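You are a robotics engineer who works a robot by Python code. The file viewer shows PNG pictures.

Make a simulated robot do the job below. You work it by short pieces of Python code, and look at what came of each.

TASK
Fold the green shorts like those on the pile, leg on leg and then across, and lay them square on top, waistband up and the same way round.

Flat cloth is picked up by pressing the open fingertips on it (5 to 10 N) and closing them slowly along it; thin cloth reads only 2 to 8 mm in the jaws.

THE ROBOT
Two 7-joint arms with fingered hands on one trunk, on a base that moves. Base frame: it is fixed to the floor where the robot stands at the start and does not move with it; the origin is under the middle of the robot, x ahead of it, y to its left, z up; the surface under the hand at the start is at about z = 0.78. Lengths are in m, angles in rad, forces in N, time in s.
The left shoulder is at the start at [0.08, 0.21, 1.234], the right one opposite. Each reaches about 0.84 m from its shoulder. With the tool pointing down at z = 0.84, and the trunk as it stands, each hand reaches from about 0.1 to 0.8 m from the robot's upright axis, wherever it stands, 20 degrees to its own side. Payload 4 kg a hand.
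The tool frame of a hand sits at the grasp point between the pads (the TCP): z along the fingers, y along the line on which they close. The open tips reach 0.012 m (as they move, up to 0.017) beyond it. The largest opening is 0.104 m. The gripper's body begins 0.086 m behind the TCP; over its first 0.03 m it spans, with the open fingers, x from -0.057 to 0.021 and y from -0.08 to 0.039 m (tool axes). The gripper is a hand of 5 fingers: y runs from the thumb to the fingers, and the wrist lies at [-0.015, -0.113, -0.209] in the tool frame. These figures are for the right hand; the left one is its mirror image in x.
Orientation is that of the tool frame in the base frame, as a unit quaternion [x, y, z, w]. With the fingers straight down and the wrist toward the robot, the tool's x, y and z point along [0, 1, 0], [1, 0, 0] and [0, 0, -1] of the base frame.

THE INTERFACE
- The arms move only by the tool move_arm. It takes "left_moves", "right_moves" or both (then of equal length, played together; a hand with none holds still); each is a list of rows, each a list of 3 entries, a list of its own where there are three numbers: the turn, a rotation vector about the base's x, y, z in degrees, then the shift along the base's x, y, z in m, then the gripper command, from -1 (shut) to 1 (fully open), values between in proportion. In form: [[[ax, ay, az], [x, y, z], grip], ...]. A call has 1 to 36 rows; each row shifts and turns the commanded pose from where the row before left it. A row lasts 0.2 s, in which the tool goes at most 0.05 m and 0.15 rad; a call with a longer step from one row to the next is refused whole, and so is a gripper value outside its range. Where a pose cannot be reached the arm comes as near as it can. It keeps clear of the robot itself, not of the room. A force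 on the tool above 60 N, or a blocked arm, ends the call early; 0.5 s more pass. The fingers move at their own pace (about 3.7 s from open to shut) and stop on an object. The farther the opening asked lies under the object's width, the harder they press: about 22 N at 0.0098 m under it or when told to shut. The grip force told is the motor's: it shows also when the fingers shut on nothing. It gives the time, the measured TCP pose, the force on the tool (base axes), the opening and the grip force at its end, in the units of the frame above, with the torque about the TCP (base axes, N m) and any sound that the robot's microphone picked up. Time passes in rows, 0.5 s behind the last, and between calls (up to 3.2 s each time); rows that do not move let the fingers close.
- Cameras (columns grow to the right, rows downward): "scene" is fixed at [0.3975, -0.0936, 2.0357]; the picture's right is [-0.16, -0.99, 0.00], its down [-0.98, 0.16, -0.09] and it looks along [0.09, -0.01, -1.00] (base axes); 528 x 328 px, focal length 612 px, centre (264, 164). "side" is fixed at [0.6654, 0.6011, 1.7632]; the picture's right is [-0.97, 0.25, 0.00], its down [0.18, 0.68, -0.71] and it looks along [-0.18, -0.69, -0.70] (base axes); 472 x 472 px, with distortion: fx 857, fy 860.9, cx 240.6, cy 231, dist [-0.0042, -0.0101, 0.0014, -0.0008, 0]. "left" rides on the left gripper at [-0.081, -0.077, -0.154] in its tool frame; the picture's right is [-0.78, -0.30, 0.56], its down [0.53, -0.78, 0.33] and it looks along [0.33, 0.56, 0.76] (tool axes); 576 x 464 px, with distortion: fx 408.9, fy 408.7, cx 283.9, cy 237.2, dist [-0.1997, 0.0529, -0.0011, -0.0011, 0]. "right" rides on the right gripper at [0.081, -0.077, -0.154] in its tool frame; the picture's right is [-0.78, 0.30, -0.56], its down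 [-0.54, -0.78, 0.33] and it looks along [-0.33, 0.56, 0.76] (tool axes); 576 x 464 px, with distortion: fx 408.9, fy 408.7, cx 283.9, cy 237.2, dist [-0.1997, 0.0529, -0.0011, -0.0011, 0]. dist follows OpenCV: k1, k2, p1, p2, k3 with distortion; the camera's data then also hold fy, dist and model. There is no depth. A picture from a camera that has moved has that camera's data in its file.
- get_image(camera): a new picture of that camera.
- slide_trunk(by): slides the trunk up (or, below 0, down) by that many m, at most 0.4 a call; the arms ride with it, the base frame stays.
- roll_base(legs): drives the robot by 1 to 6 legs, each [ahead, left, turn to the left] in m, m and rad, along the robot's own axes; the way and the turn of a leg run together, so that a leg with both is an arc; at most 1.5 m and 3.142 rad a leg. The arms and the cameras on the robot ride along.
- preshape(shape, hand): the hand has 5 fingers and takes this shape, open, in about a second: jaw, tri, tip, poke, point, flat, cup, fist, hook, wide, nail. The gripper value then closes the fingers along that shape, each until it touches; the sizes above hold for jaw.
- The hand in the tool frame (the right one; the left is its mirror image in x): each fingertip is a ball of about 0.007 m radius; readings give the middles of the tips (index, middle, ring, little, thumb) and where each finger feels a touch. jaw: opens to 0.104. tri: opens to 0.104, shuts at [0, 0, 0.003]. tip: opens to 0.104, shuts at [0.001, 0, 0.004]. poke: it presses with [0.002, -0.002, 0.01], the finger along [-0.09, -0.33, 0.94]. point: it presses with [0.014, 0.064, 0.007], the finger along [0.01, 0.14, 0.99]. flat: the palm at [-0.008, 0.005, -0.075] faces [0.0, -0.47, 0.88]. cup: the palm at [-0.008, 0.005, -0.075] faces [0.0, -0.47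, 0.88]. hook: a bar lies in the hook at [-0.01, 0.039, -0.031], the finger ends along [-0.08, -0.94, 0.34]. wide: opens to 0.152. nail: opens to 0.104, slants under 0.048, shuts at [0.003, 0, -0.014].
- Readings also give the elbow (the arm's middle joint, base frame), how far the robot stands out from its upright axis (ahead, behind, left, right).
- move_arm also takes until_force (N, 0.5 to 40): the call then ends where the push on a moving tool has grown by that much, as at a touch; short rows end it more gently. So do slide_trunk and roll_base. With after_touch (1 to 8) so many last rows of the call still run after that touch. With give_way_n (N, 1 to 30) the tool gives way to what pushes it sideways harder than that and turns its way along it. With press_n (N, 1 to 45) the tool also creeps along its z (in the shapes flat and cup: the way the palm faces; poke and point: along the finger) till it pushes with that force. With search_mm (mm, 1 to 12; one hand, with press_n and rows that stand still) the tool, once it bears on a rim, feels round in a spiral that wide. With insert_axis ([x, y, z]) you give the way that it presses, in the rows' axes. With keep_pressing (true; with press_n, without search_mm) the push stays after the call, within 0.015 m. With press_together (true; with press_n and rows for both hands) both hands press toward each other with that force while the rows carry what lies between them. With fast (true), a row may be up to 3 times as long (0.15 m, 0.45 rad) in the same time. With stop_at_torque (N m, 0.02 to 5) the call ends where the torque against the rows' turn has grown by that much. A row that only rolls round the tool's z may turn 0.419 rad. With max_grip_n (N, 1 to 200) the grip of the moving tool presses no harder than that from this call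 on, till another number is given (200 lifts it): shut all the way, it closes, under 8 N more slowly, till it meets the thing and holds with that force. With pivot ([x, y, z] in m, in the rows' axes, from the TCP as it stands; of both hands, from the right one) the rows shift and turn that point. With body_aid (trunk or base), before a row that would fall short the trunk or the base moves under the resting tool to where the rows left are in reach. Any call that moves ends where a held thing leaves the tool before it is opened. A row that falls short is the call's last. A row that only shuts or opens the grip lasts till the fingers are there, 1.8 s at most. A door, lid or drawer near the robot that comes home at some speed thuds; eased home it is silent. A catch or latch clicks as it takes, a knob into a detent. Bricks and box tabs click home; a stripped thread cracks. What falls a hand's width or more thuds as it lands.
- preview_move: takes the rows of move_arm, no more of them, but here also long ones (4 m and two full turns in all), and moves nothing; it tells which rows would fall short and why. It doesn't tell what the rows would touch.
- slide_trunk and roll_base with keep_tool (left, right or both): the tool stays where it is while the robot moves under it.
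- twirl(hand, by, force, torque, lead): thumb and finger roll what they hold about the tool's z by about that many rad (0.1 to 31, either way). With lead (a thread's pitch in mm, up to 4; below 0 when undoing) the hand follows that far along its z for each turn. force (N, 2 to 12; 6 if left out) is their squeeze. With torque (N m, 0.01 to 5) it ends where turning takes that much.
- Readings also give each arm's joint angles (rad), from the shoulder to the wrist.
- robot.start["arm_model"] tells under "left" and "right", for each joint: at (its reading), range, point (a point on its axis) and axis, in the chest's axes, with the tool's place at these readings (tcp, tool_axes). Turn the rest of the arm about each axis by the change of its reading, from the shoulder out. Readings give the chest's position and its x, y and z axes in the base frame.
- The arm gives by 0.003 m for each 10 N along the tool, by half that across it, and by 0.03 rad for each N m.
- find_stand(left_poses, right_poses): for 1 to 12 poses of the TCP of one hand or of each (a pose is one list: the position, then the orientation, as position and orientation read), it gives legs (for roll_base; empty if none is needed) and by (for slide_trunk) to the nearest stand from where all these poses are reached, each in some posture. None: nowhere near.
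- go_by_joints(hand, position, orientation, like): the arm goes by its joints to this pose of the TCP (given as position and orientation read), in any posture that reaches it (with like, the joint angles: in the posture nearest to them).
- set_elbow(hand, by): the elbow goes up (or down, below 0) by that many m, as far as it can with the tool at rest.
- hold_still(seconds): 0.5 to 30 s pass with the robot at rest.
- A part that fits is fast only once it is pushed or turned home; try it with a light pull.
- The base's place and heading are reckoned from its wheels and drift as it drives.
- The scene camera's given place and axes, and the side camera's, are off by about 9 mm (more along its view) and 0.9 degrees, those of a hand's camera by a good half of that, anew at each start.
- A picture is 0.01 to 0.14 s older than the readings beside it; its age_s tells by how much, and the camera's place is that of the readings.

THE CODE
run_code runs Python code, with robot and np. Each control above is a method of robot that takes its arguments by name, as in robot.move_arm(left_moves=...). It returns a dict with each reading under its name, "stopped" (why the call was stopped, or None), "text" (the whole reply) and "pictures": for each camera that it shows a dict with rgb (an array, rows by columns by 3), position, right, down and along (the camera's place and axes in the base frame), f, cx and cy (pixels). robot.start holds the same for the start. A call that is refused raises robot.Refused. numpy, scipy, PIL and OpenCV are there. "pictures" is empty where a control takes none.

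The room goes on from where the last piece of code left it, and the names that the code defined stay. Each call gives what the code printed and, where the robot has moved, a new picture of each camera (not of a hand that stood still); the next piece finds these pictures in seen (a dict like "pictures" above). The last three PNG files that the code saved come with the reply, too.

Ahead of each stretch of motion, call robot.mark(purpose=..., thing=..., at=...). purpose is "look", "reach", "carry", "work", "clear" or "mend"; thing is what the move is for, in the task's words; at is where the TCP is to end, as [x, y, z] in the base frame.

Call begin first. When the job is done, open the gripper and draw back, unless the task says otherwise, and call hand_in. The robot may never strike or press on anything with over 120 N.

Request:
begin()

```text
The code runs in /workdir/runs/start0.
t: 0.0
left_position: [0.472, 0.1474, 1.0348]
left_orientation: [0.708, 0.706, -0.001, -0.001]
left_contact_force: [0.0, 0.0, 0.0]
left_moment: [0.0, 0.0, 0.0]
left_opening: 0.1037
left_finger_force: 0.0
left_shape: jaw
left_fingertips: [[-0.0059, 0.058, 0.0026], [0.0116, 0.0594, 0.0045], [0.0285, 0.061, -0.0008], [0.0425, 0.0573, -0.0195], [-0.0002, -0.0585, 0.0018]]
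left_joint angles: [-0.991, 0.942, 1.042, 2.039, -0.709, -1.719, -0.538]
left_elbow: [0.195, 0.002, 1.049]
right_position: [0.4806, -0.3464, 1.0983]
right_orientation: [0.707, 0.707, 0.001, -0.001]
right_contact_force: [0.0, 0.0, 0.0]
right_moment: [0.0, 0.0, 0.0]
right_opening: 0.1037
right_finger_force: 0.0
right_shape: jaw
right_fingertips: [[0.0063, 0.0581, 0.0031], [-0.0109, 0.0593, 0.0043], [-0.0274, 0.0594, -0.0004], [-0.043, 0.0576, -0.0189], [0.0005, -0.0597, 0.0021]]
right_joint angles: [1.15, 1.143, -0.852, 1.847, 1.002, -1.717, 0.29]
right_elbow: [0.175, -0.46, 1.097]
trunk travel left (down, up): [-0.609, 0.231]
robot x, y, heading: [0.0036, 0.004, 0.003]
stands out: [0.56, 0.27, 0.3, 0.53]
chest position: [0.0028, -0.0017, 1.2336]
chest axes: [[1.0, 0.0, -0.0023], [0.0, 1.0, 0.0014], [0.0023, -0.0014, 1.0]]
at 0 s; pictures: scene, right, left, side
```

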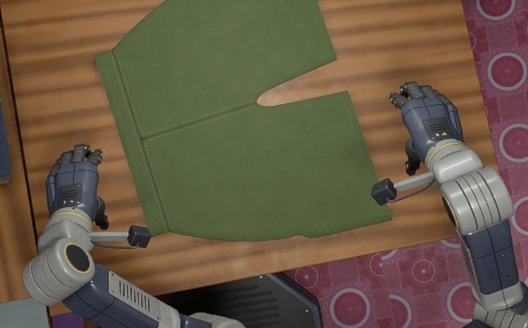

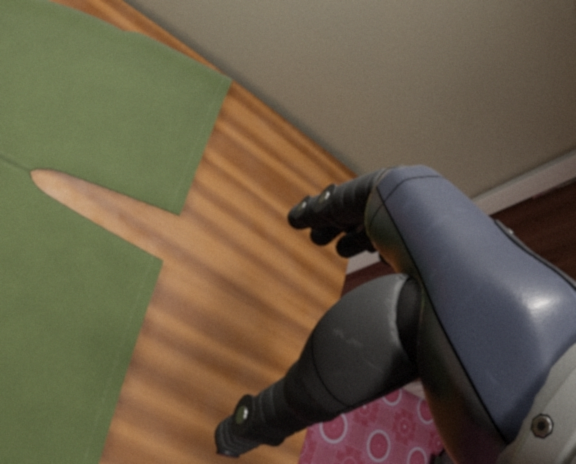

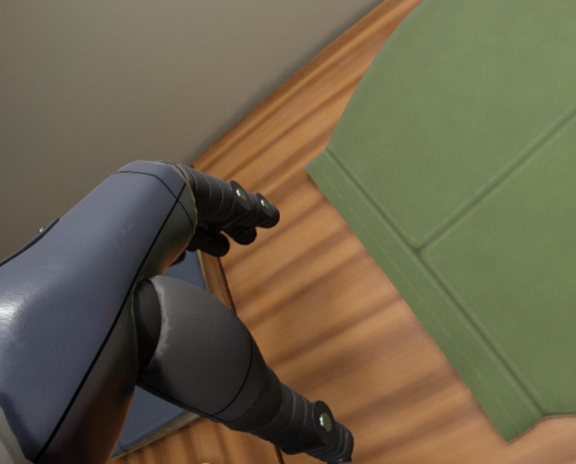

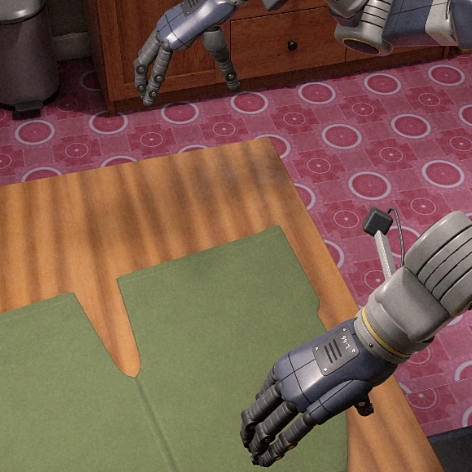

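```python
import numpy as np, cv2
from PIL import Image
print(robot.start.keys())
P=robot.start['pictures']
for k,v in P.items():
    print(k,{kk:(vv if kk!='rgb' else vv.shape) for kk,vv in v.items()})
def save(name,rgb,s=2.5):
    im=Image.fromarray(np.asarray(rgb).astype(np.uint8))
    im=im.resize((int(im.width*s),int(im.height*s)),Image.LANCZOS); im.save(name)
save('scene.png',P['scene']['rgb'],3)
save('left.png',P['left']['rgb'],2)
save('side.png',P['side']['rgb'],2)
print(robot.start['arm_model'])
```

```text
dict_keys(['stopped', 'text', 't', 'left_position', 'left_orientation', 'left_contact_force', 'left_moment', 'left_opening', 'left_finger_force', 'left_shape', 'left_fingertips', 'left_joint angles', 'left_elbow', 'right_position', 'right_orientation', 'right_contact_force', 'right_moment', 'right_opening', 'right_finger_force', 'right_shape', 'right_fingertips', 'right_joint angles', 'right_elbow', 'trunk travel left (down, up)', 'robot x, y, heading', 'stands out', 'chest position', 'chest axes', 'pictures', 'arm_model'])
scene {'position': array([ 0.3975, -0.0936,  2.0357]), 'right': array([-0.159 , -0.9873,  0.    ]), 'down': array([-0.983 ,  0.1583, -0.0928]), 'along': array([ 0.0916, -0.0148, -0.9957]), 'f': 612.1, 'cx': 264.0, 'cy': 164.0, 'age_s': 0.106, 'rgb': (328, 528, 3)}
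right {'position': array([ 0.4047, -0.2658,  1.2543]), 'right': array([ 0.2974, -0.7781,  0.5534]), 'down': array([-0.7764, -0.5344, -0.3342]), 'along': array([ 0.5558, -0.3302, -0.763 ]), 'f': 408.9, 'cx': 283.9, 'cy': 237.2, 'fy': 408.7, 'dist': array([-0.1997,  0.0529, -0.0011, -0.0011,  0.    ]), 'model': 'radial', 'age_s': 0.087, 'rgb': (464, 576, 3)}
left {'position': array([0.3952, 0.0665, 1.189 ]), 'right': array([-0.2977, -0.775 , -0.5574]), 'down': array([-0.7772,  0.5359, -0.33  ]), 'along': array([ 0.5545,  0.335 , -0.7619]), 'f': 408.9, 'cx': 283.9, 'cy': 237.2, 'fy': 408.7, 'dist': array([-0.1997,  0.0529, -0.0011, -0.0011,  0.    ]), 'model': 'radial', 'age_s': 0.102, 'rgb': (464, 576, 3)}
side {'position': array([0.6654, 0.6011, 1.7632]), 'right': array([-0.9678,  0.2518,  0.    ]), 'down': array([ 0.1765,  0.6786, -0.713 ]), 'along': array([-0.1795, -0.6901, -0.7011]), 'f': 857.0, 'cx': 240.6, 'cy': 231.0, 'fy': 860.9, 'dist': array([-0.0042, -0.0101,  0.0014, -0.0008,  0.    ]), 'model': 'radial', 'age_s': 0.079, 'rgb': (472, 472, 3)}
{'left': {'at': [-0.9917, 0.9423, 1.04144, 2.03924, -0.70878, -1.71985, -0.53669], 'range': [[-1.8675, 1.8675], [-1.15192, 2.16421], [-2.56563, 2.56563], [0.03491, 2.56563], [-2.86234, 2.86234], [-2.00713, 2.00713], [-3.00197, 3.00197]], 'point': [[0.077, 0.2118, 0.07], [0.0772, 0.2117, 0.0], [0.1172, 0.1507, -0.0528], [0.1927, 0.0038, -0.184], [0.2333, 0.0625, -0.1167], [0.3533, 0.1658, 0.0119], [0.3956, 0.1656, -0.0439]], 'axis': [[-0.0023, 0.0014, 1.0], [-0.837, -0.5472, -0.0012], [-0.444, 0.6778, 0.5861], [-0.1465, -0.7002, 0.6988], [-0.5883, -0.5062, -0.6306], [0.4064, -0.8593, 0.3106], [-0.6039, 0.0024, 0.797]], 'slides': [False, False, False, False, False, False, False], 'tcp': [0.4673, 0.1502, -0.197], 'tool_axes':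 [[0.0013, 1.0, -0.0021], [1.0, -0.0013, 0.0027], [0.0027, -0.0021, -1.0]]}, 'right': {'at': [1.15035, 1.14354, -0.85155, 1.84569, 1.00147, -1.7181, 0.28938], 'range': [[-1.8675, 1.8675], [-1.15192, 2.16421], [-2.56563, 2.56563], [0.03491, 2.56563], [-2.86234, 2.86234], [-2.00713, 2.00713], [-3.00197, 3.00197]], 'point': [[0.077, -0.2082, 0.0706], [0.0772, -0.2083, 0.0006], [0.1107, -0.2832, -0.0366], [0.173, -0.4589, -0.1352], [0.2254, -0.4161, -0.0642], [0.3613, -0.3586, 0.0767], [0.4036, -0.3585, 0.021]], 'axis': [[0.0023, -0.0014, -1.0], [-0.9129, -0.4082, -0.0015], [0.3725, -0.8314, -0.4124], [-0.4757, -0.5526, 0.6844], [0.6658, 0.2822, 0.6906], [0.2277, -0.9584, 0.1721], [0.6051, 0.0008, -0.7962]], 'slides': [False, False, False, False, False, False, False], 'tcp': [0.4756, -0.3434, -0.1321], 'tool_axes': [[-0.0006, 1.0, 0.0005], [1.0, 0.0006, 0.0041], [0.0041, 0.0005, -1.0]]}}
at 0 s; pictures: scene.png, left.png, side.png
```

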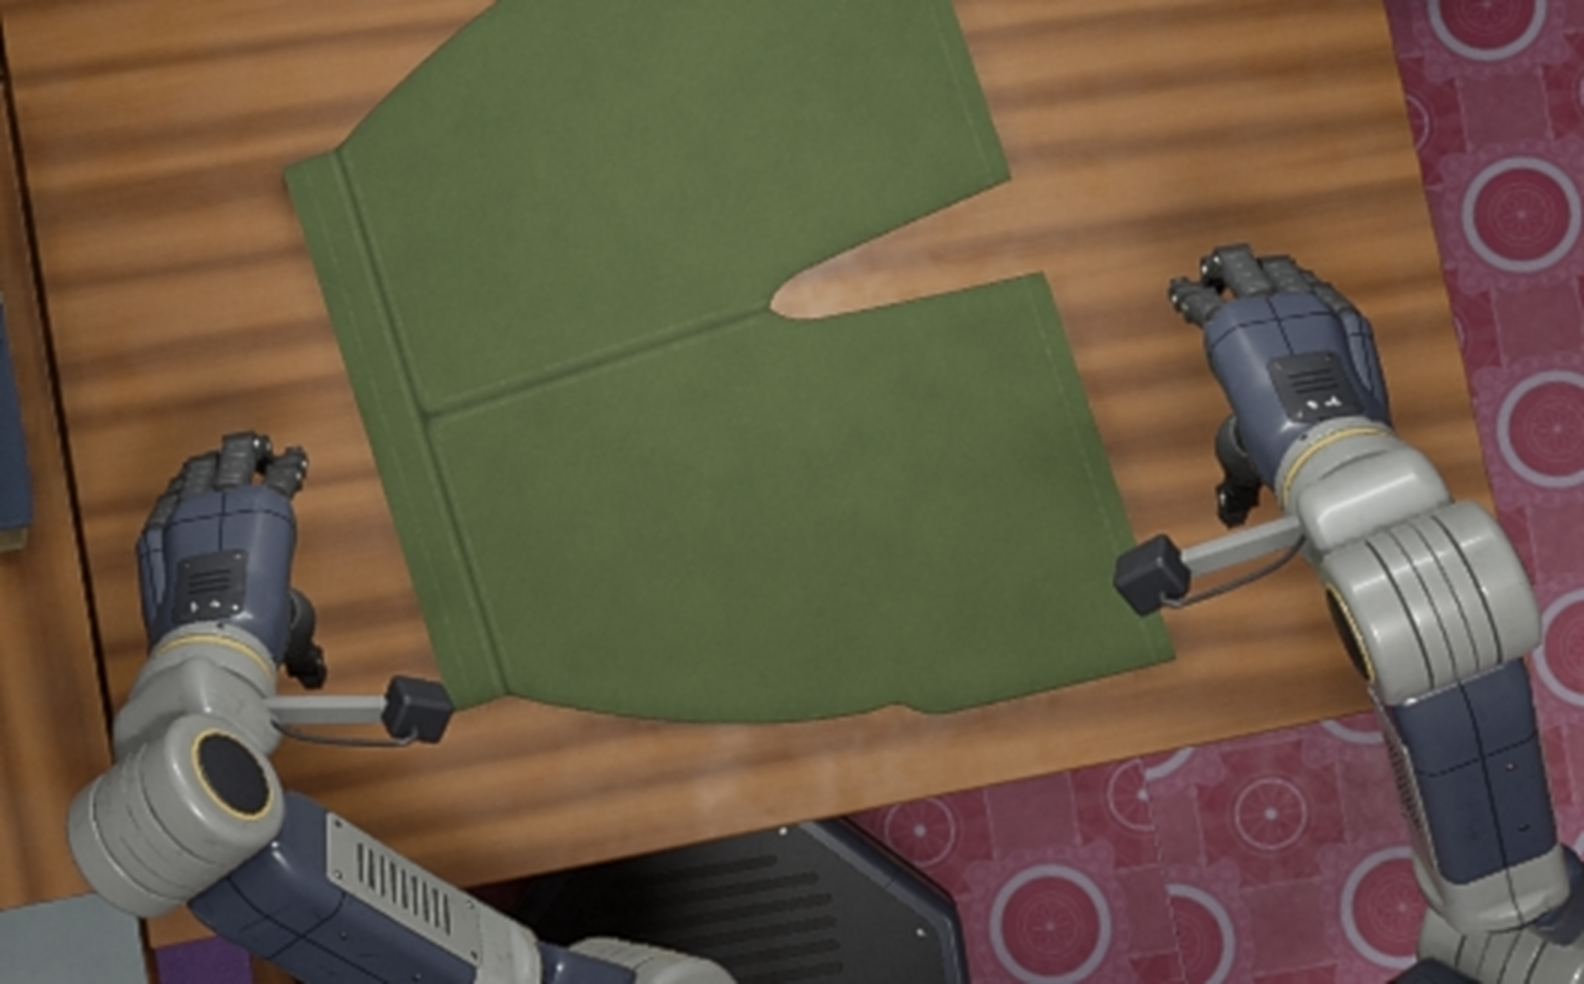

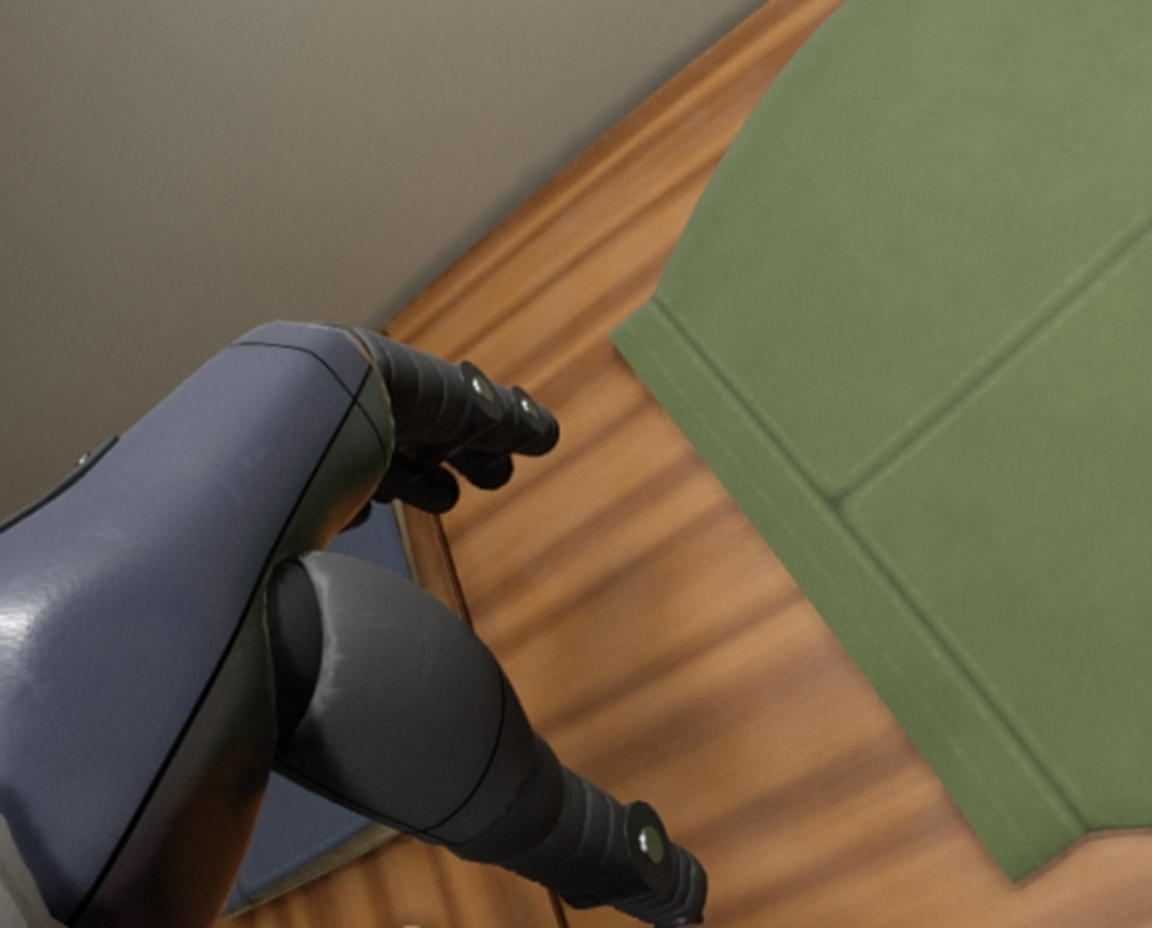

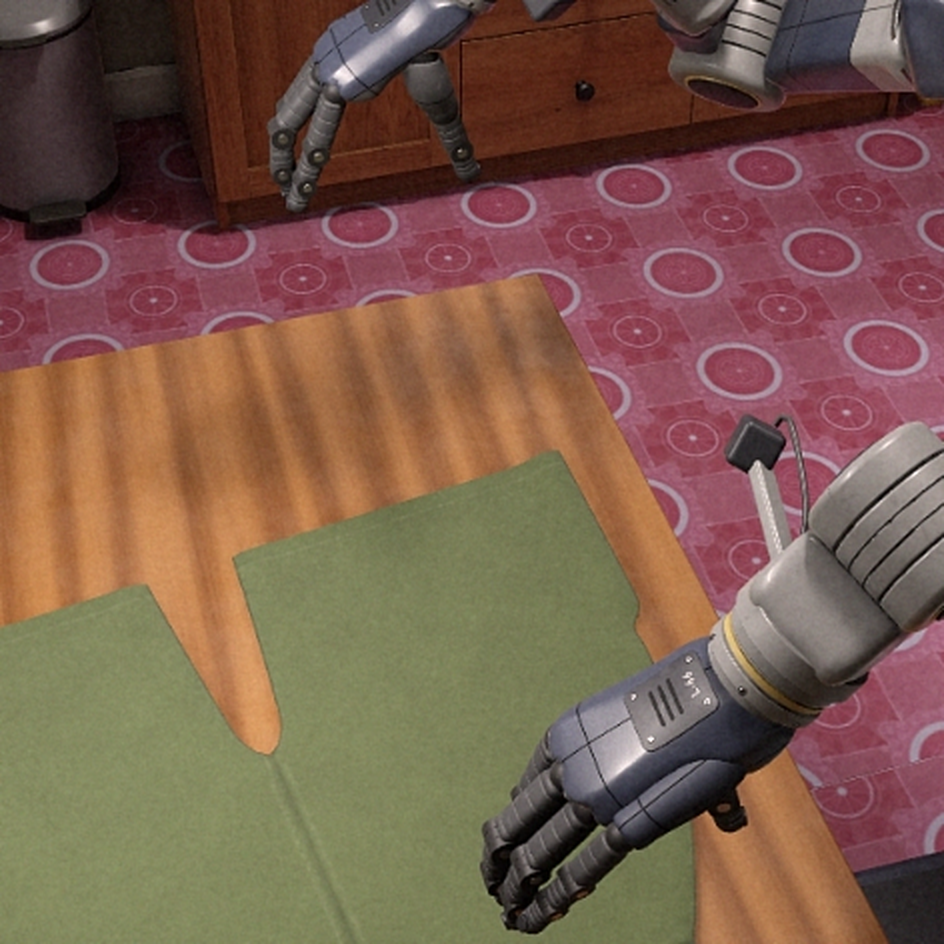

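```python
from scipy.spatial.transform import Rotation as R
np.set_printoptions(precision=4,suppress=True,linewidth=150)
def Kof(c): return np.array([[c['f'],0,c['cx']],[0,c.get('fy',c['f']),c['cy']],[0,0,1.]])
def ray(c,u,v):
    d=np.array(c.get('dist',np.zeros(5)),float)
    p=cv2.undistortPointsIter(np.array([[[u,v]]],float),Kof(c),d,None,None,(cv2.TERM_CRITERIA_COUNT|cv2.TERM_CRITERIA_EPS,100,1e-10))[0,0]
    r=p[0]*np.array(c['right'])+p[1]*np.array(c['down'])+np.array(c['along'])
    return r/np.linalg.norm(r)
def onz(c,u,v,z=0.78):
    r=ray(c,u,v); p=np.array(c['position']); return p+r*(z-p[2])/r[2]
def proj(c,X):
    X=np.atleast_2d(X)-np.array(c['position'])
    Y=np.stack([X@np.array(c['right']),X@np.array(c['down']),X@np.array(c['along'])],1)
    uv,_=cv2.projectPoints(Y.reshape(-1,1,3),np.zeros(3),np.zeros(3),Kof(c),np.array(c.get('dist',np.zeros(5)),float))
    return uv.reshape(-1,2)
def tri(obs):
    A=np.zeros((3,3));b=np.zeros(3)
    for c,u,v in obs:
        r=ray(c,u,v);M=np.eye(3)-np.outer(r,r);A+=M;b+=M@np.array(c['position'])
    X=np.linalg.solve(A,b)
    return X,[float(np.linalg.norm(np.cross(X-np.array(c['position']),ray(c,u,v)))) for c,u,v in obs]
def ortho(c,x0,x1,y0,y1,z=0.78,res=0.001,grid=0.1):
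    # picture: up = +x, left = +y
    xs=np.arange(x1,x0,-res); ys=np.arange(y1,y0,-res)
    XX,YY=np.meshgrid(xs,ys,indexing='ij')
    X=np.stack([XX.ravel(),YY.ravel(),np.full(XX.size,z)],1)-np.array(c['position'])
    a=X@np.array(c['along']); xn=X@np.array(c['right'])/a; yn=X@np.array(c['down'])/a
    d=np.array(c.get('dist',np.zeros(5)),float); r2=xn**2+yn**2
    k=1+d[0]*r2+d[1]*r2**2
    xd=xn*k+2*d[2]*xn*yn+d[3]*(r2+2*xn**2); yd=yn*k+d[2]*(r2+2*yn**2)+2*d[3]*xn*yn
    u=c['f']*xd+c['cx']; v=c.get('fy',c['f'])*yd+c['cy']
    u[(a<=0)|(r2>2)]=-10
    im=cv2.remap(np.asarray(c['rgb']).astype(np.uint8),u.reshape(XX.shape).astype(np.float32),v.reshape(XX.shape).astype(np.float32),cv2.INTER_CUBIC)
    if grid:
        ov=im.copy()
        for x in np.arange(np.ceil(x0/grid)*grid,x1,grid):
            r=int(round((x1-x)/res)); cv2.line(ov,(0,r),(im.shape[1],r),(255,255,255),1); cv2.putText(im,'%.2f'%x,(2,r-2),0,0.45,(255,255,0),1); cv2.putText(ov,'%.2f'%x,(2,r-2),0,0.45,(255,255,0),1)
        for y in np.arange(np.ceil(y0/grid)*grid,y1,grid):
            r=int(round((y1-y)/res)); cv2.line(ov,(r,0),(r,im.shape[0]),(255,255,255),1); cv2.putText(im,'%.2f'%y,(r+2,12),0,0.45,(255,255,0),1); cv2.putText(ov,'%.2f'%y,(r+2,12),0,0.45,(255,255,0),1)
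        im=(0.7*im+0.3*ov).astype(np.uint8)
    return im
S=P['scene'];L=P['left'];Rr=P['right'];SD=P['side']
pts={'wFar':[(S,285/3,172/3),(L,611/2,335/2)],
'wNear':[(S,455/3,710/3),(L,1017/2,882/2)],
'wMidSeam':[(S,428/3,415/3),(L,838/2,500/2)],
'crotch':[(S,770/3,302/3),(Rr,30,173),(SD,270/2,753/2)],
'hemFarIn':[(S,1010/3,179/3),(Rr,180,214),(SD,147/2,585/2)],
'hemNearIn':[(S,1043/3,271/3),(Rr,162,260),(SD,234/2,556/2)],
'hemNearOut':[(S,1175/3,658/3),(SD,557/2,450/2)],
'hemFarOut':[(Rr,232,81)]}
for k,o in pts.items():
    print(k,[onz(*a) for a in o], tri(o) if len(o)>1 else '')
ims=[ortho(c,0.1,1.0,-0.65,0.75,res=0.0015) for c in (S,L,Rr,SD)]
Image.fromarray(np.vstack([np.hstack(ims[:2]),np.hstack(ims[2:])])).save('o.png')
```

```text
wFar [array([0.7908, 0.2015, 0.78  ]), array([0.7692, 0.1788, 0.78  ])] (array([0.8014, 0.1988, 0.7462]), [0.01037101725362323, 0.010371017253623332])
wNear [array([0.4026, 0.1374, 0.78  ]), array([0.3728, 0.1155, 0.78  ])] (array([0.3983, 0.063 , 1.1976]), [0.003557060468610824, 0.0035570604686109997])
wMidSeam [array([0.6056, 0.127 , 0.78  ]), array([0.5776, 0.1048, 0.78  ])] (array([0.6119, 0.1246, 0.7149]), [0.014261938232850194, 0.014261938232850158])
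crotch [array([ 0.6461, -0.1182,  0.78  ]), array([ 0.6186, -0.1397,  0.78  ]), array([ 0.6289, -0.1248,  0.78  ])] (array([ 0.6344, -0.1284,  0.7677]), [0.017121832701153937, 0.011483730132433357, 0.007328033931805589])
hemFarIn [array([ 0.7054, -0.2973,  0.78  ]), array([ 0.6851, -0.3189,  0.78  ]), array([ 0.6938, -0.3021,  0.78  ])] (array([ 0.6987, -0.3108,  0.7674]), [0.014990615210685917, 0.011187936884786469, 0.00508630000595238])
hemNearIn [array([ 0.6375, -0.3089,  0.78  ]), array([ 0.6151, -0.3279,  0.78  ]), array([ 0.6251, -0.3149,  0.78  ])] (array([ 0.6283, -0.3211,  0.7694]), [0.015263898805653438, 0.011631161716491962, 0.004464013022089123])
hemNearOut [array([ 0.3595, -0.3517,  0.78  ]), array([ 0.3497, -0.3645,  0.78  ])] (array([ 0.3578, -0.347 ,  0.7987]), [0.0023275510868238695, 0.0023275510868237966])
hemFarOut [array([ 0.9596, -0.2776,  0.78  ])]
at 0 s; pictures: o.png
```

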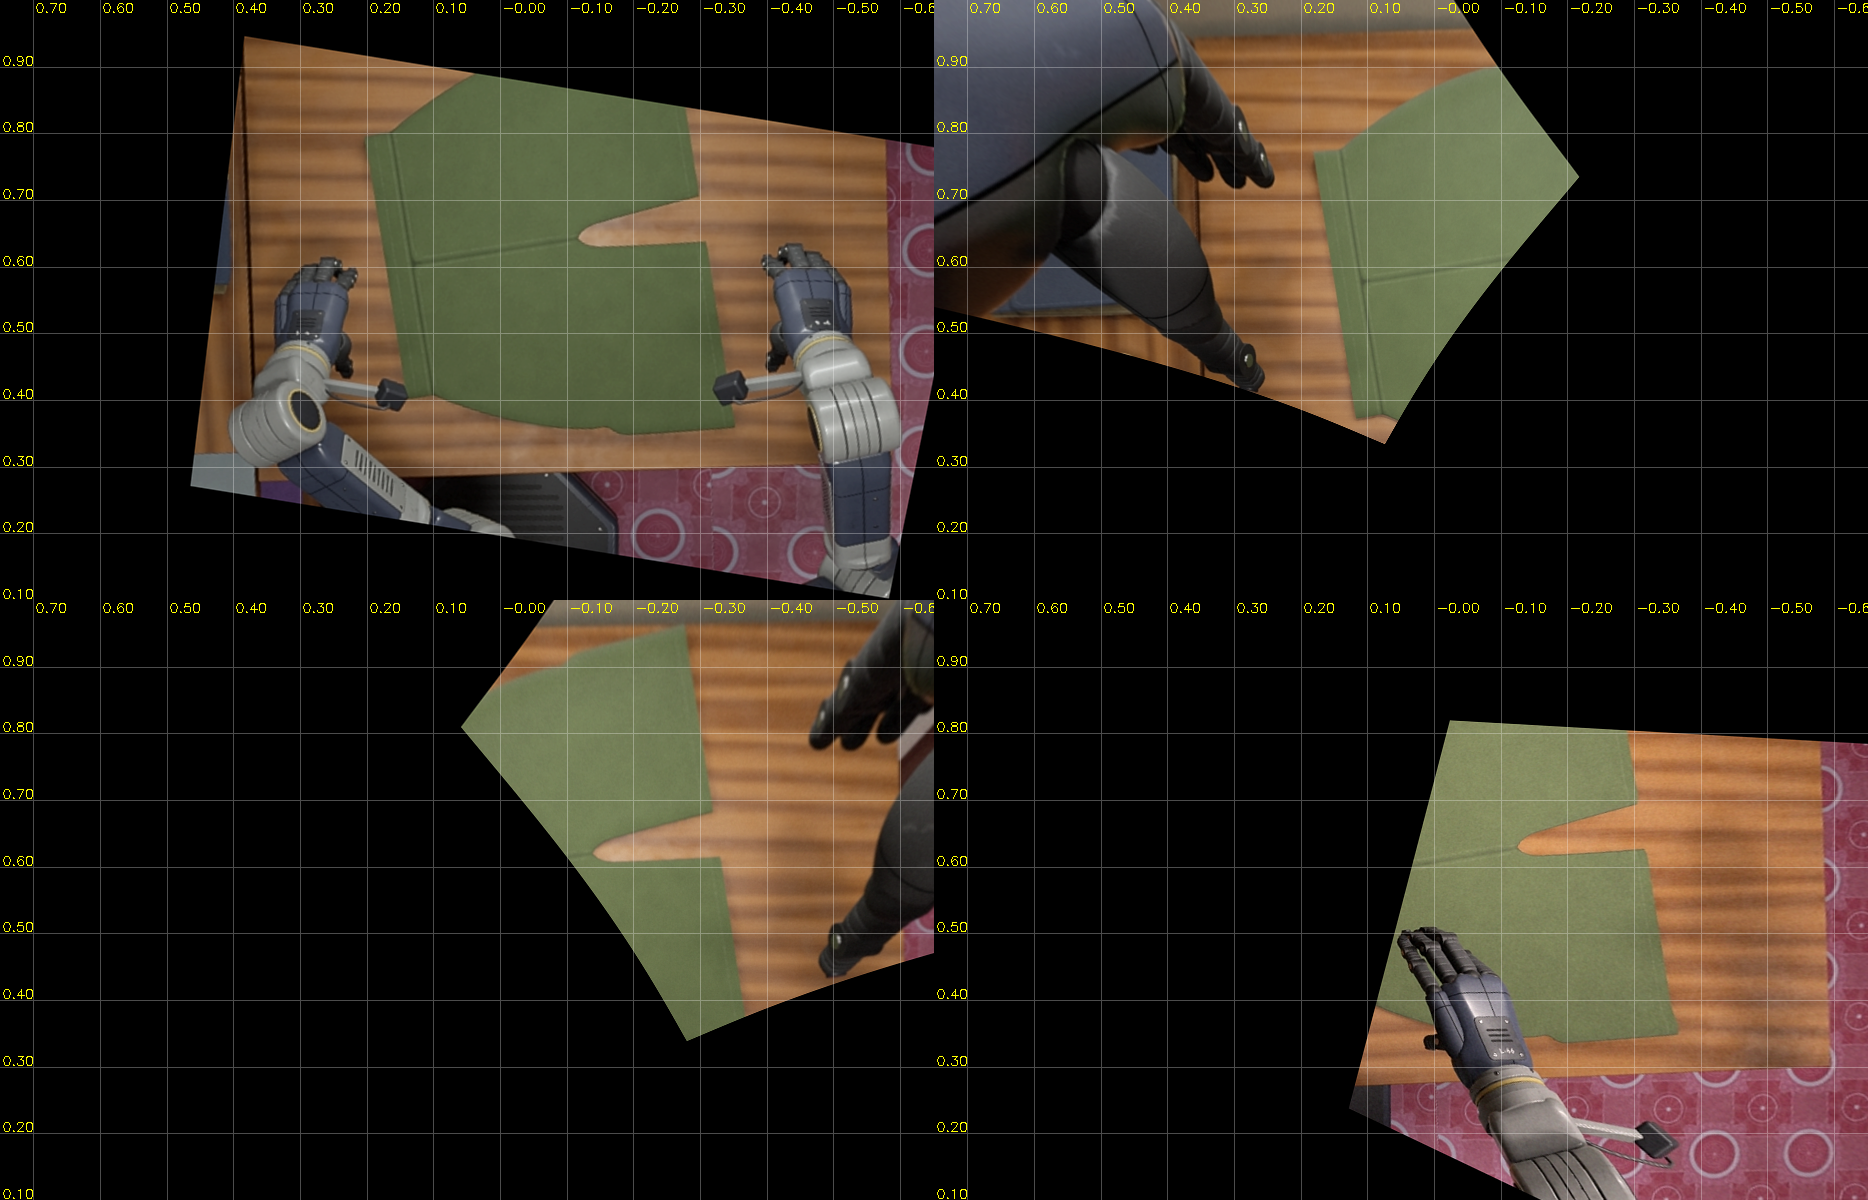

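```python
def crop(name,rgb,u0,v0,u1,v1,s=6,gain=1.0,gamma=1.0):
    a=np.asarray(rgb)[v0:v1,u0:u1].astype(float)/255
    a=np.clip((a*gain)**gamma,0,1)*255
    im=Image.fromarray(a.astype(np.uint8)); im=im.resize((int(im.width*s),int(im.height*s)),Image.BICUBIC); im.save(name)
crop('a.png',L['rgb'],90,230,300,464,5,1.6)
crop('b.png',S['rgb'],0,70,70,328,5,1.6)
```

```text
at 0 s; pictures: a.png, b.png
```

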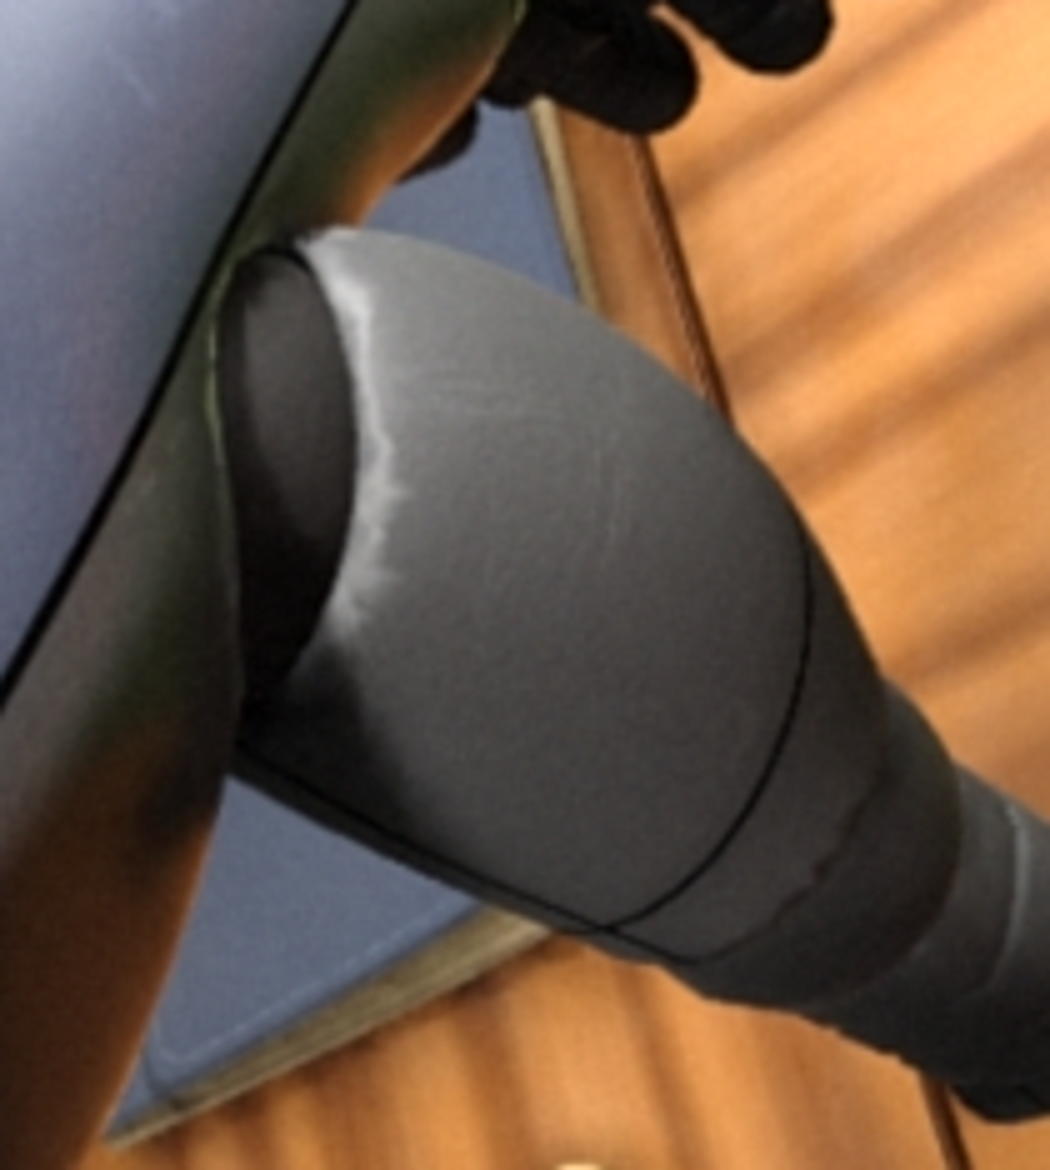

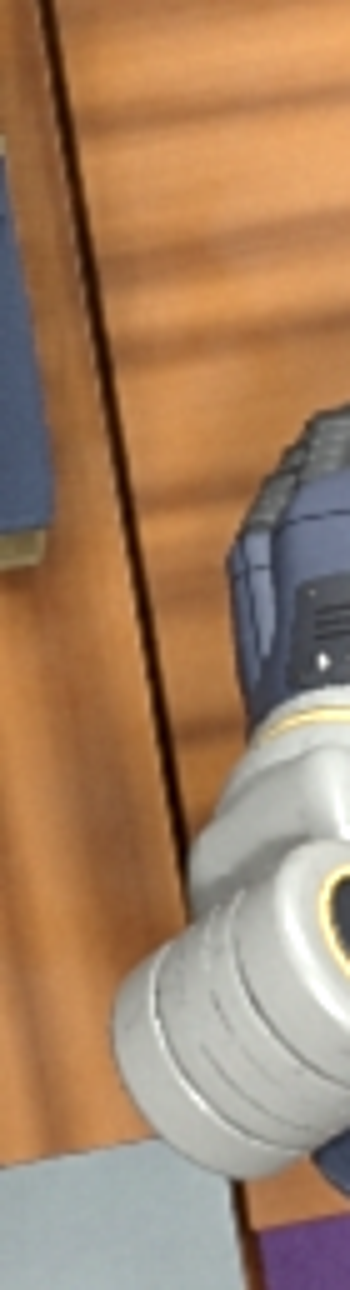

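```python
st=robot.start
R0=R.from_matrix(np.array([[0,1,0],[1,0,0],[0,0,-1.]]).T)
def Rz(d): return R.from_rotvec([0,0,np.radians(d)])
def Rx(d): return R.from_rotvec([np.radians(d),0,0])
def Ry(d): return R.from_rotvec([0,np.radians(d),0])
def pose(h,s=None):
    s=s or st
    return np.array(s[h+'_position'],float),R.from_quat(s[h+'_orientation'])
camrel={}
for h in ('left','right'):
    p,r=pose(h); c=P[h]
    camrel[h]={k:r.inv().apply(np.array(c[k])-(p if k=='position' else 0)) for k in ('position','right','down','along')}
def vcam(h,p,r):
    c=dict(P[h]); 
    for k,v in camrel[h].items(): c[k]=r.apply(v)+(p if k=='position' else 0)
    return c
pile=np.array([[0.51,0.38,0.8],[0.8,0.38,0.8],[0.8,0.68,0.8],[0.51,0.68,0.8]])
ims=[]
for p,r in [((0.50,0.33,1.08),Rz(25)*Rx(20)*R0),((0.50,0.30,1.08),Rz(20)*Rx(30)*R0),((0.50,0.38,1.08),Rz(30)*Rx(20)*R0),((0.52,0.36,1.10),Rz(10)*Rx(30)*R0)]:
    c=vcam('left',np.array(p),r); im=np.array(L['rgb']).astype(np.uint8).copy()
    cv2.polylines(im,[proj(c,pile).astype(np.int32)],True,(255,0,0),2); ims.append(im)
Image.fromarray(np.vstack([np.hstack(ims[:2]),np.hstack(ims[2:])])).save('o.png')
q=R0.as_quat()
print(robot.find_stand(left_poses=[[0.74,0.15,0.785,*q],[0.41,0.10,0.785,*q]],right_poses=[[0.92,-0.25,0.785,*q],[0.38,-0.33,0.785,*q]]))
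```

```text
{'stopped': None, 'text': 'legs: None\nby: None', 'legs': None, 'by': None, 'pictures': {}}
at 0 s; pictures: scene, side, o.png
```

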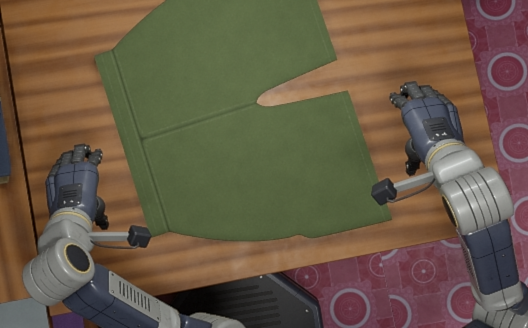

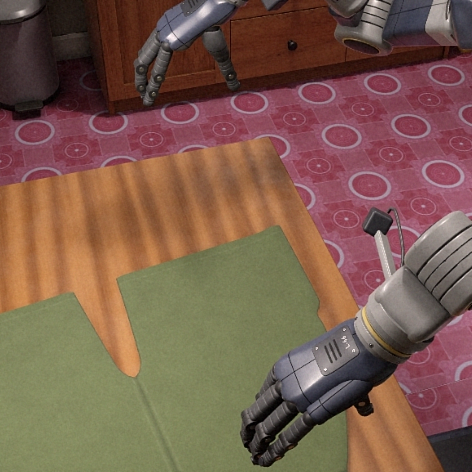

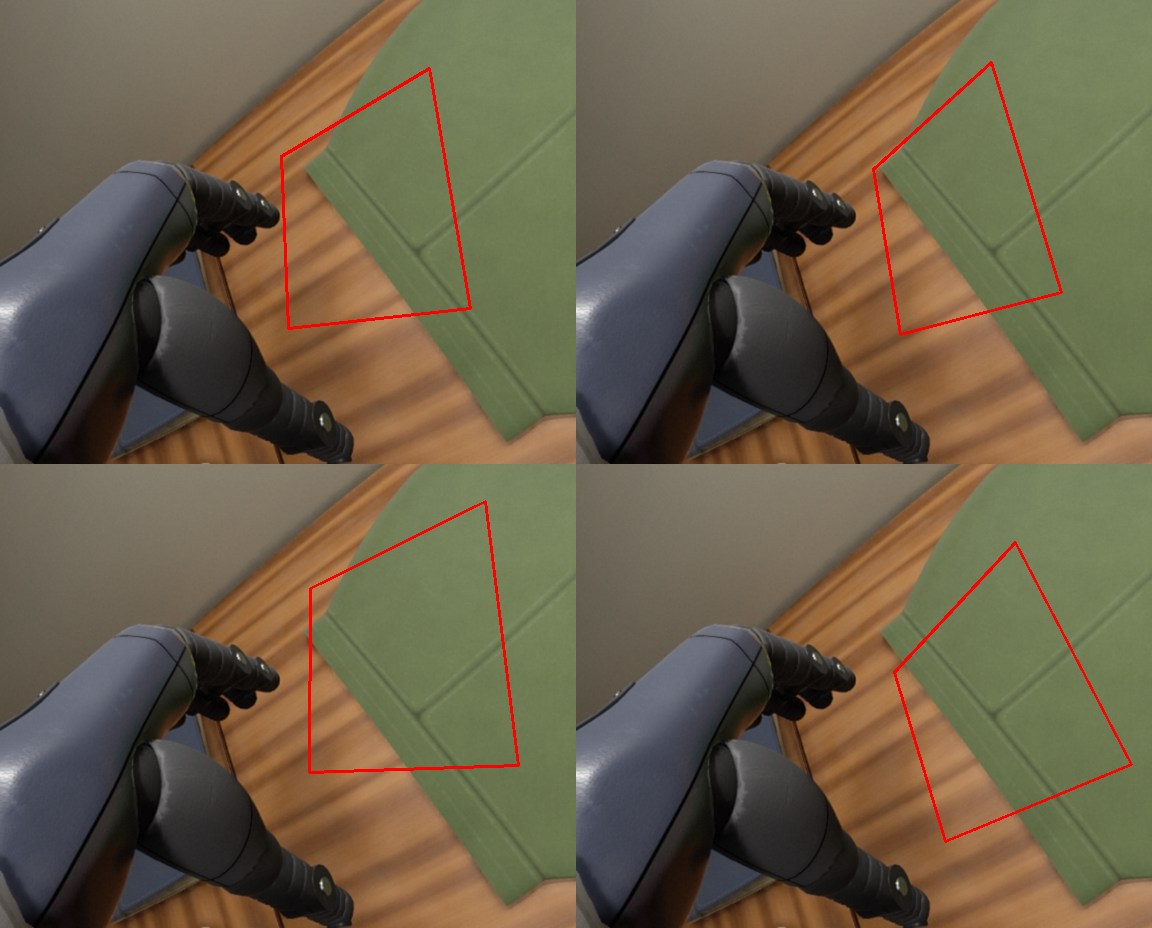

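```python
def seg(p0,r0,p1,r1,g0,g1=None,n=None,vmax=0.04,wmax=0.12,ease=True):
    p0=np.array(p0,float);p1=np.array(p1,float)
    rv=(r1*r0.inv()).as_rotvec()
    if g1 is None: g1=g0
    if n is None:
        n=int(np.ceil(max(np.linalg.norm(p1-p0)/vmax,np.linalg.norm(rv)/wmax,1)*(1.25 if ease else 1)))
    t=np.linspace(0,1,n+1)
    s=(0.5*t+0.5*(3*t**2-2*t**3)) if ease else t
    return [(p0+(p1-p0)*a,R.from_rotvec(rv*a)*r0,g0+(g1-g0)*b) for a,b in zip(s[1:],t[1:])]
def rows(p0,r0,way):
    out=[];p=np.array(p0,float);r=r0
    for p1,r1,g in way:
        out.append([list(map(float,np.degrees((r1*r.inv()).as_rotvec()))),list(map(float,np.array(p1)-p)),float(g)])
        p=np.array(p1,float);r=r1
    return out
def show(s,keys=('position','orientation','contact_force','opening','finger_force','elbow')):
    print('t',s.get('t'),'stopped',s.get('stopped'))
    for h in ('left','right'):
        print(h,{k:s.get(h+'_'+k) for k in keys})
p,r=pose('left')
tp,tr=np.array([0.52,0.35,1.07]),Rz(20)*Rx(25)*R0
lm=rows(p,r,seg(p,r,tp,tr,1))
pv=robot.preview_move(left_moves=lm); print(pv['text'])
```

```text
every row is in reach
left fingertips at the last pose, as now bent (base frame): [[0.575, 0.367, 1.065], [0.57, 0.382, 1.072], [0.567, 0.395, 1.082], [0.562, 0.4, 1.106], [0.463, 0.332, 1.069]]
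at 0 s; pictures: scene, side
```

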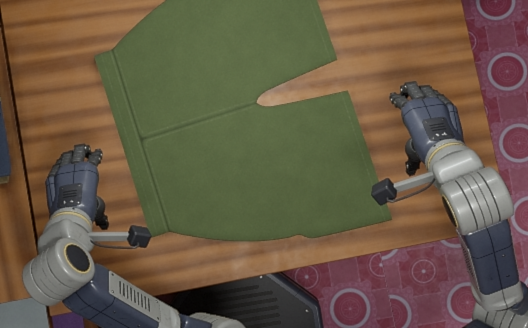

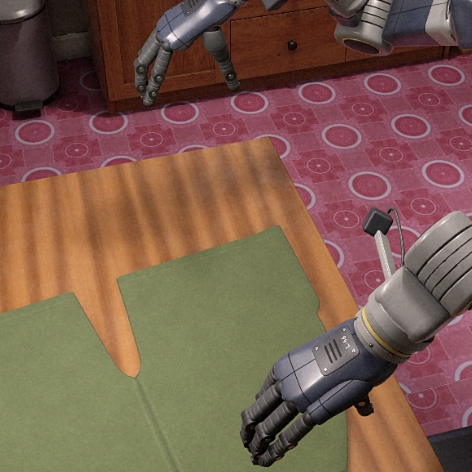

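```python
robot.mark(purpose='look',thing='the pile of folded shorts',at=tp.tolist())
st=robot.move_arm(left_moves=lm); show(st)
L1=robot.get_image(camera='left')
print(L1.keys())
L1=L1['pictures']['left']
save('left.png',L1['rgb'],2.5)
Image.fromarray(ortho(L1,0.25,1.0,0.2,1.0,z=0.8,res=0.0008)).save('o.png')
```

```text
t 2.5 stopped None
left {'position': [0.5194, 0.3505, 1.07], 'orientation': [0.561, 0.799, 0.124, -0.176], 'contact_force': [1.6, 1.7, 0.0], 'opening': 0.1037, 'finger_force': 0.1, 'elbow': [0.289, 0.075, 1.065]}
right {'position': [0.481, -0.3463, 1.0984], 'orientation': [0.707, 0.707, 0.001, -0.002], 'contact_force': [0.2, 0.2, -0.4], 'opening': 0.1037, 'finger_force': 0.1, 'elbow': [0.175, -0.46, 1.098]}
dict_keys(['stopped', 'text', 'taken', 'pictures'])
at 2 s; pictures: scene, left, side, left.png, o.png
```

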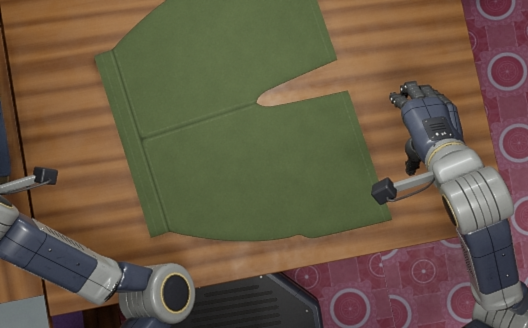

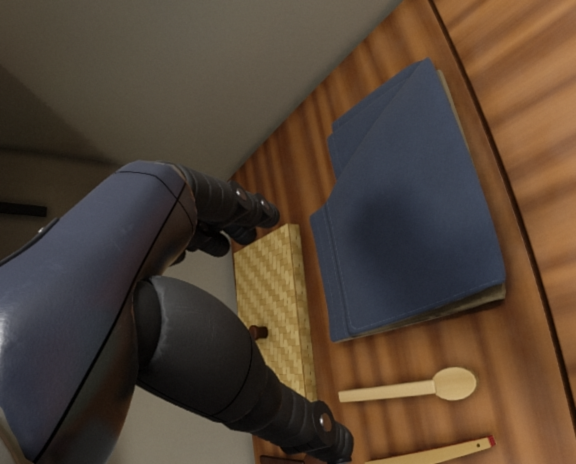

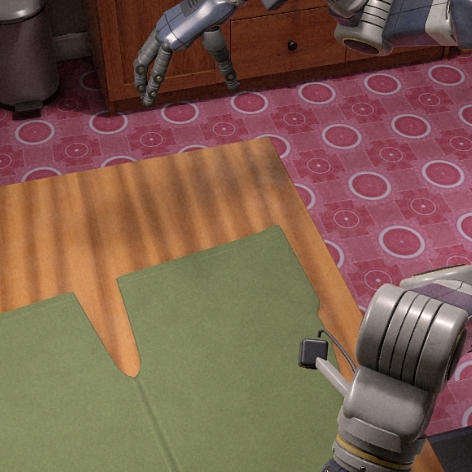

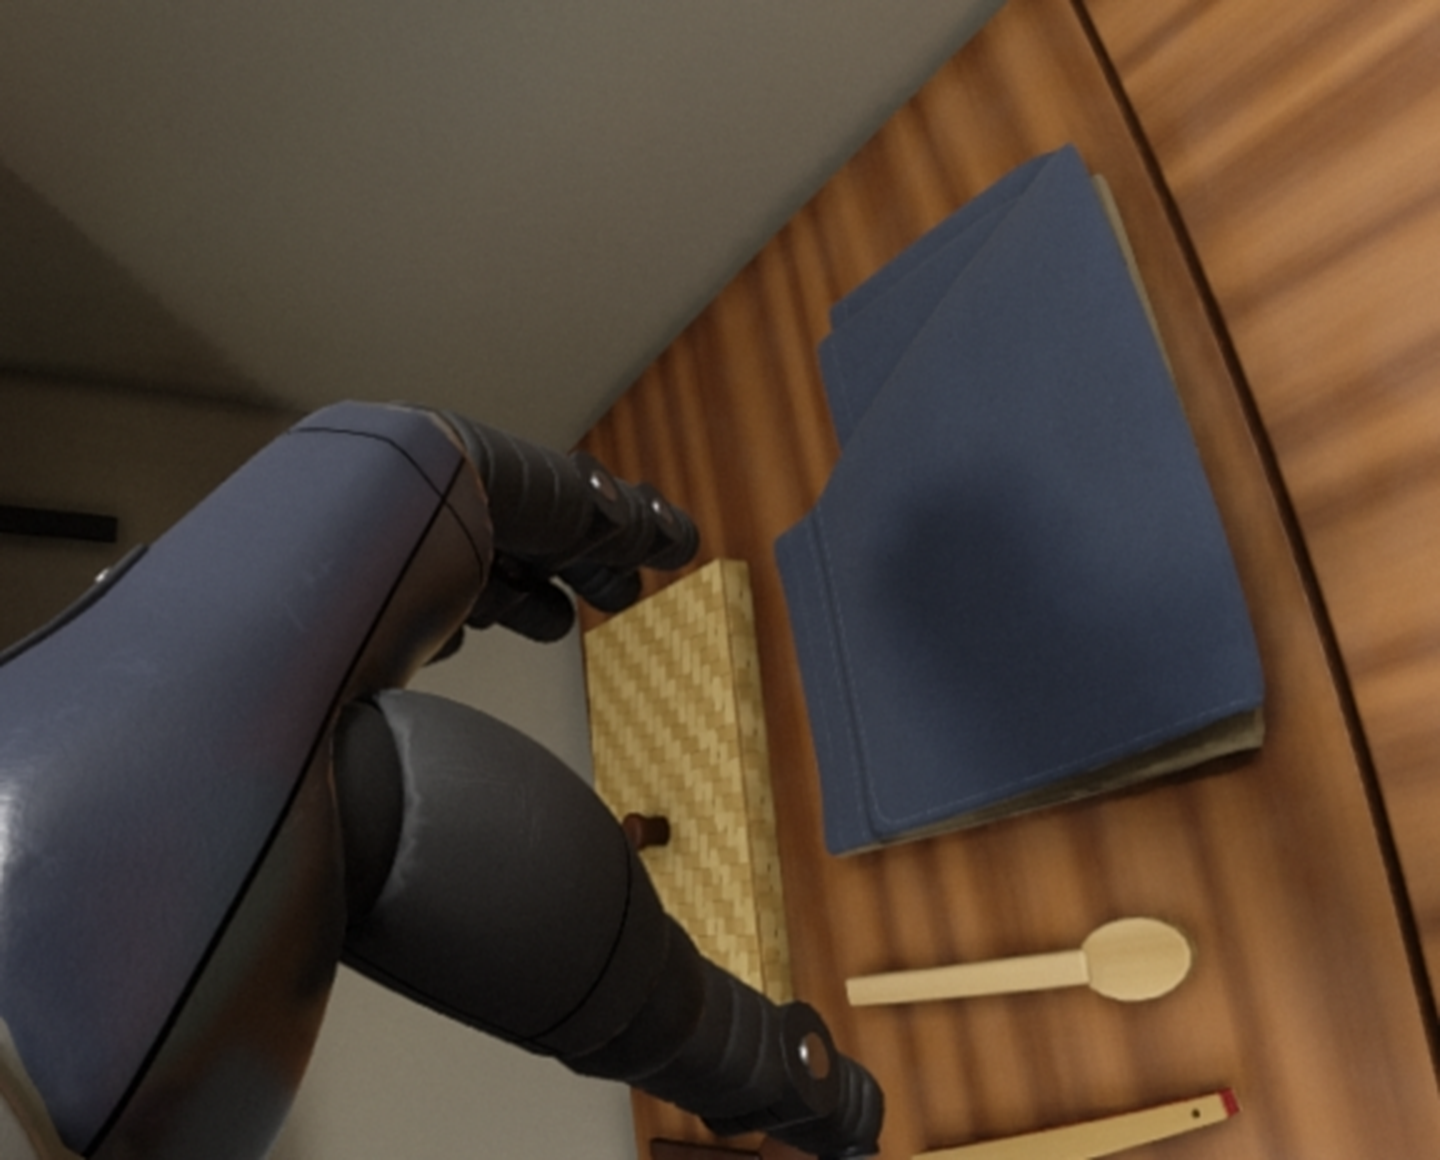

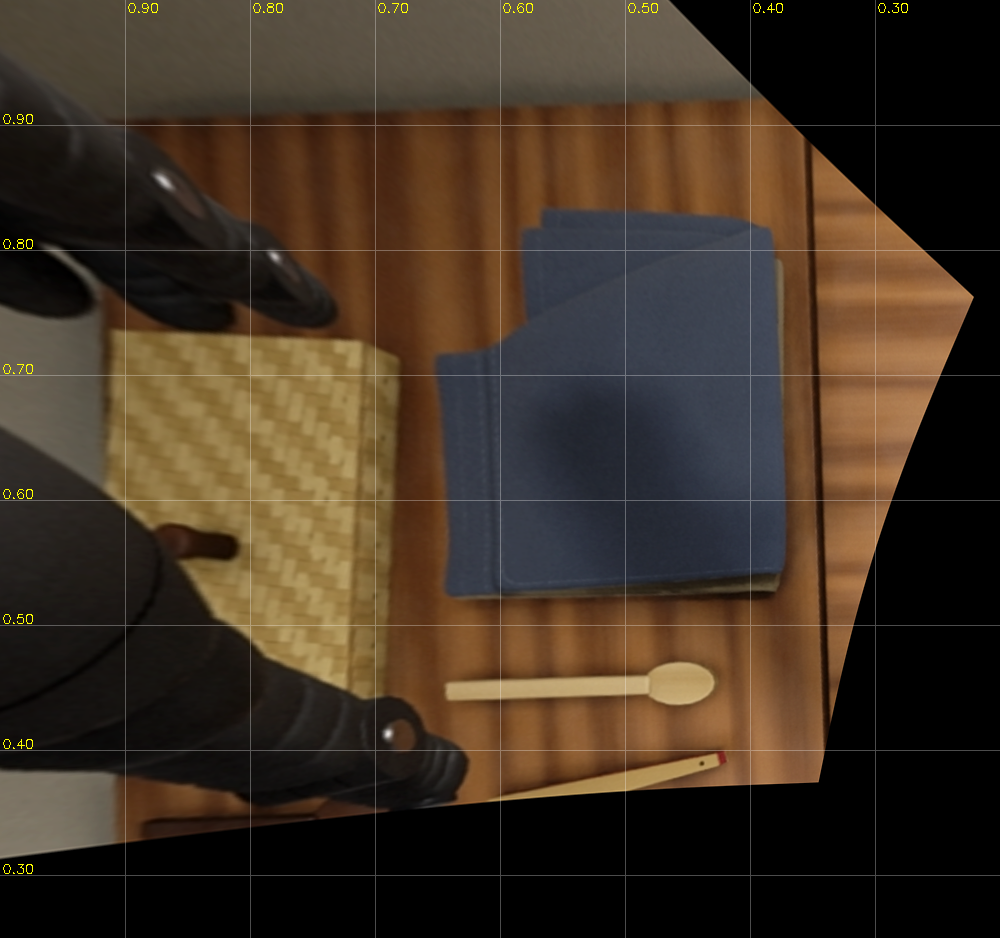

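```python
def Q(p,r): return [*map(float,p),*map(float,r.as_quat())]
for p,r in [((0.92,-0.25,0.785),R0),((0.85,-0.25,0.785),R0),((0.80,-0.25,0.785),R0),((0.92,-0.25,0.785),Ry(-25)*R0),((1.2,-0.25,0.785),R0),((0.87,-0.08,0.785),Rz(90)*R0),((0.37,-0.33,0.785),R0)]:
    print(p,r.as_quat(),robot.find_stand(right_poses=[Q(p,r)])['text'].replace('\n',' '))
print(robot.find_stand(left_poses=[Q((0.8,0.4,0.82),R0)])['text'])
S1=robot.get_image(camera='scene')['pictures']['scene']
crop('a.png',S1['rgb'],0,220,350,328,4.5,1.8,0.8)
```

```text
(0.92, -0.25, 0.785) [0.7071 0.7071 0.     0.    ] legs: None by: None
(0.85, -0.25, 0.785) [0.7071 0.7071 0.     0.    ] legs: [[0.0, -0.15, 0.0], [0.0, 0.0, 1.047]] by: -0.2
(0.8, -0.25, 0.785) [0.7071 0.7071 0.     0.    ] legs: [[0.0, -0.15, 0.0], [0.0, 0.0, 1.047]] by: -0.2
(0.92, -0.25, 0.785) [0.6903 0.6903 0.153  0.153 ] legs: [[0.0, -0.15, 0.0], [0.0, 0.0, 1.047]] by: -0.3
(1.2, -0.25, 0.785) [0.7071 0.7071 0.     0.    ] legs: None by: None
(0.87, -0.08, 0.785) [0. 1. 0. 0.] legs: None by: None
(0.37, -0.33, 0.785) [0.7071 0.7071 0.     0.    ] legs: [] by: 0.0
legs: None
by: None
at 2 s; pictures: scene, side, a.png
```

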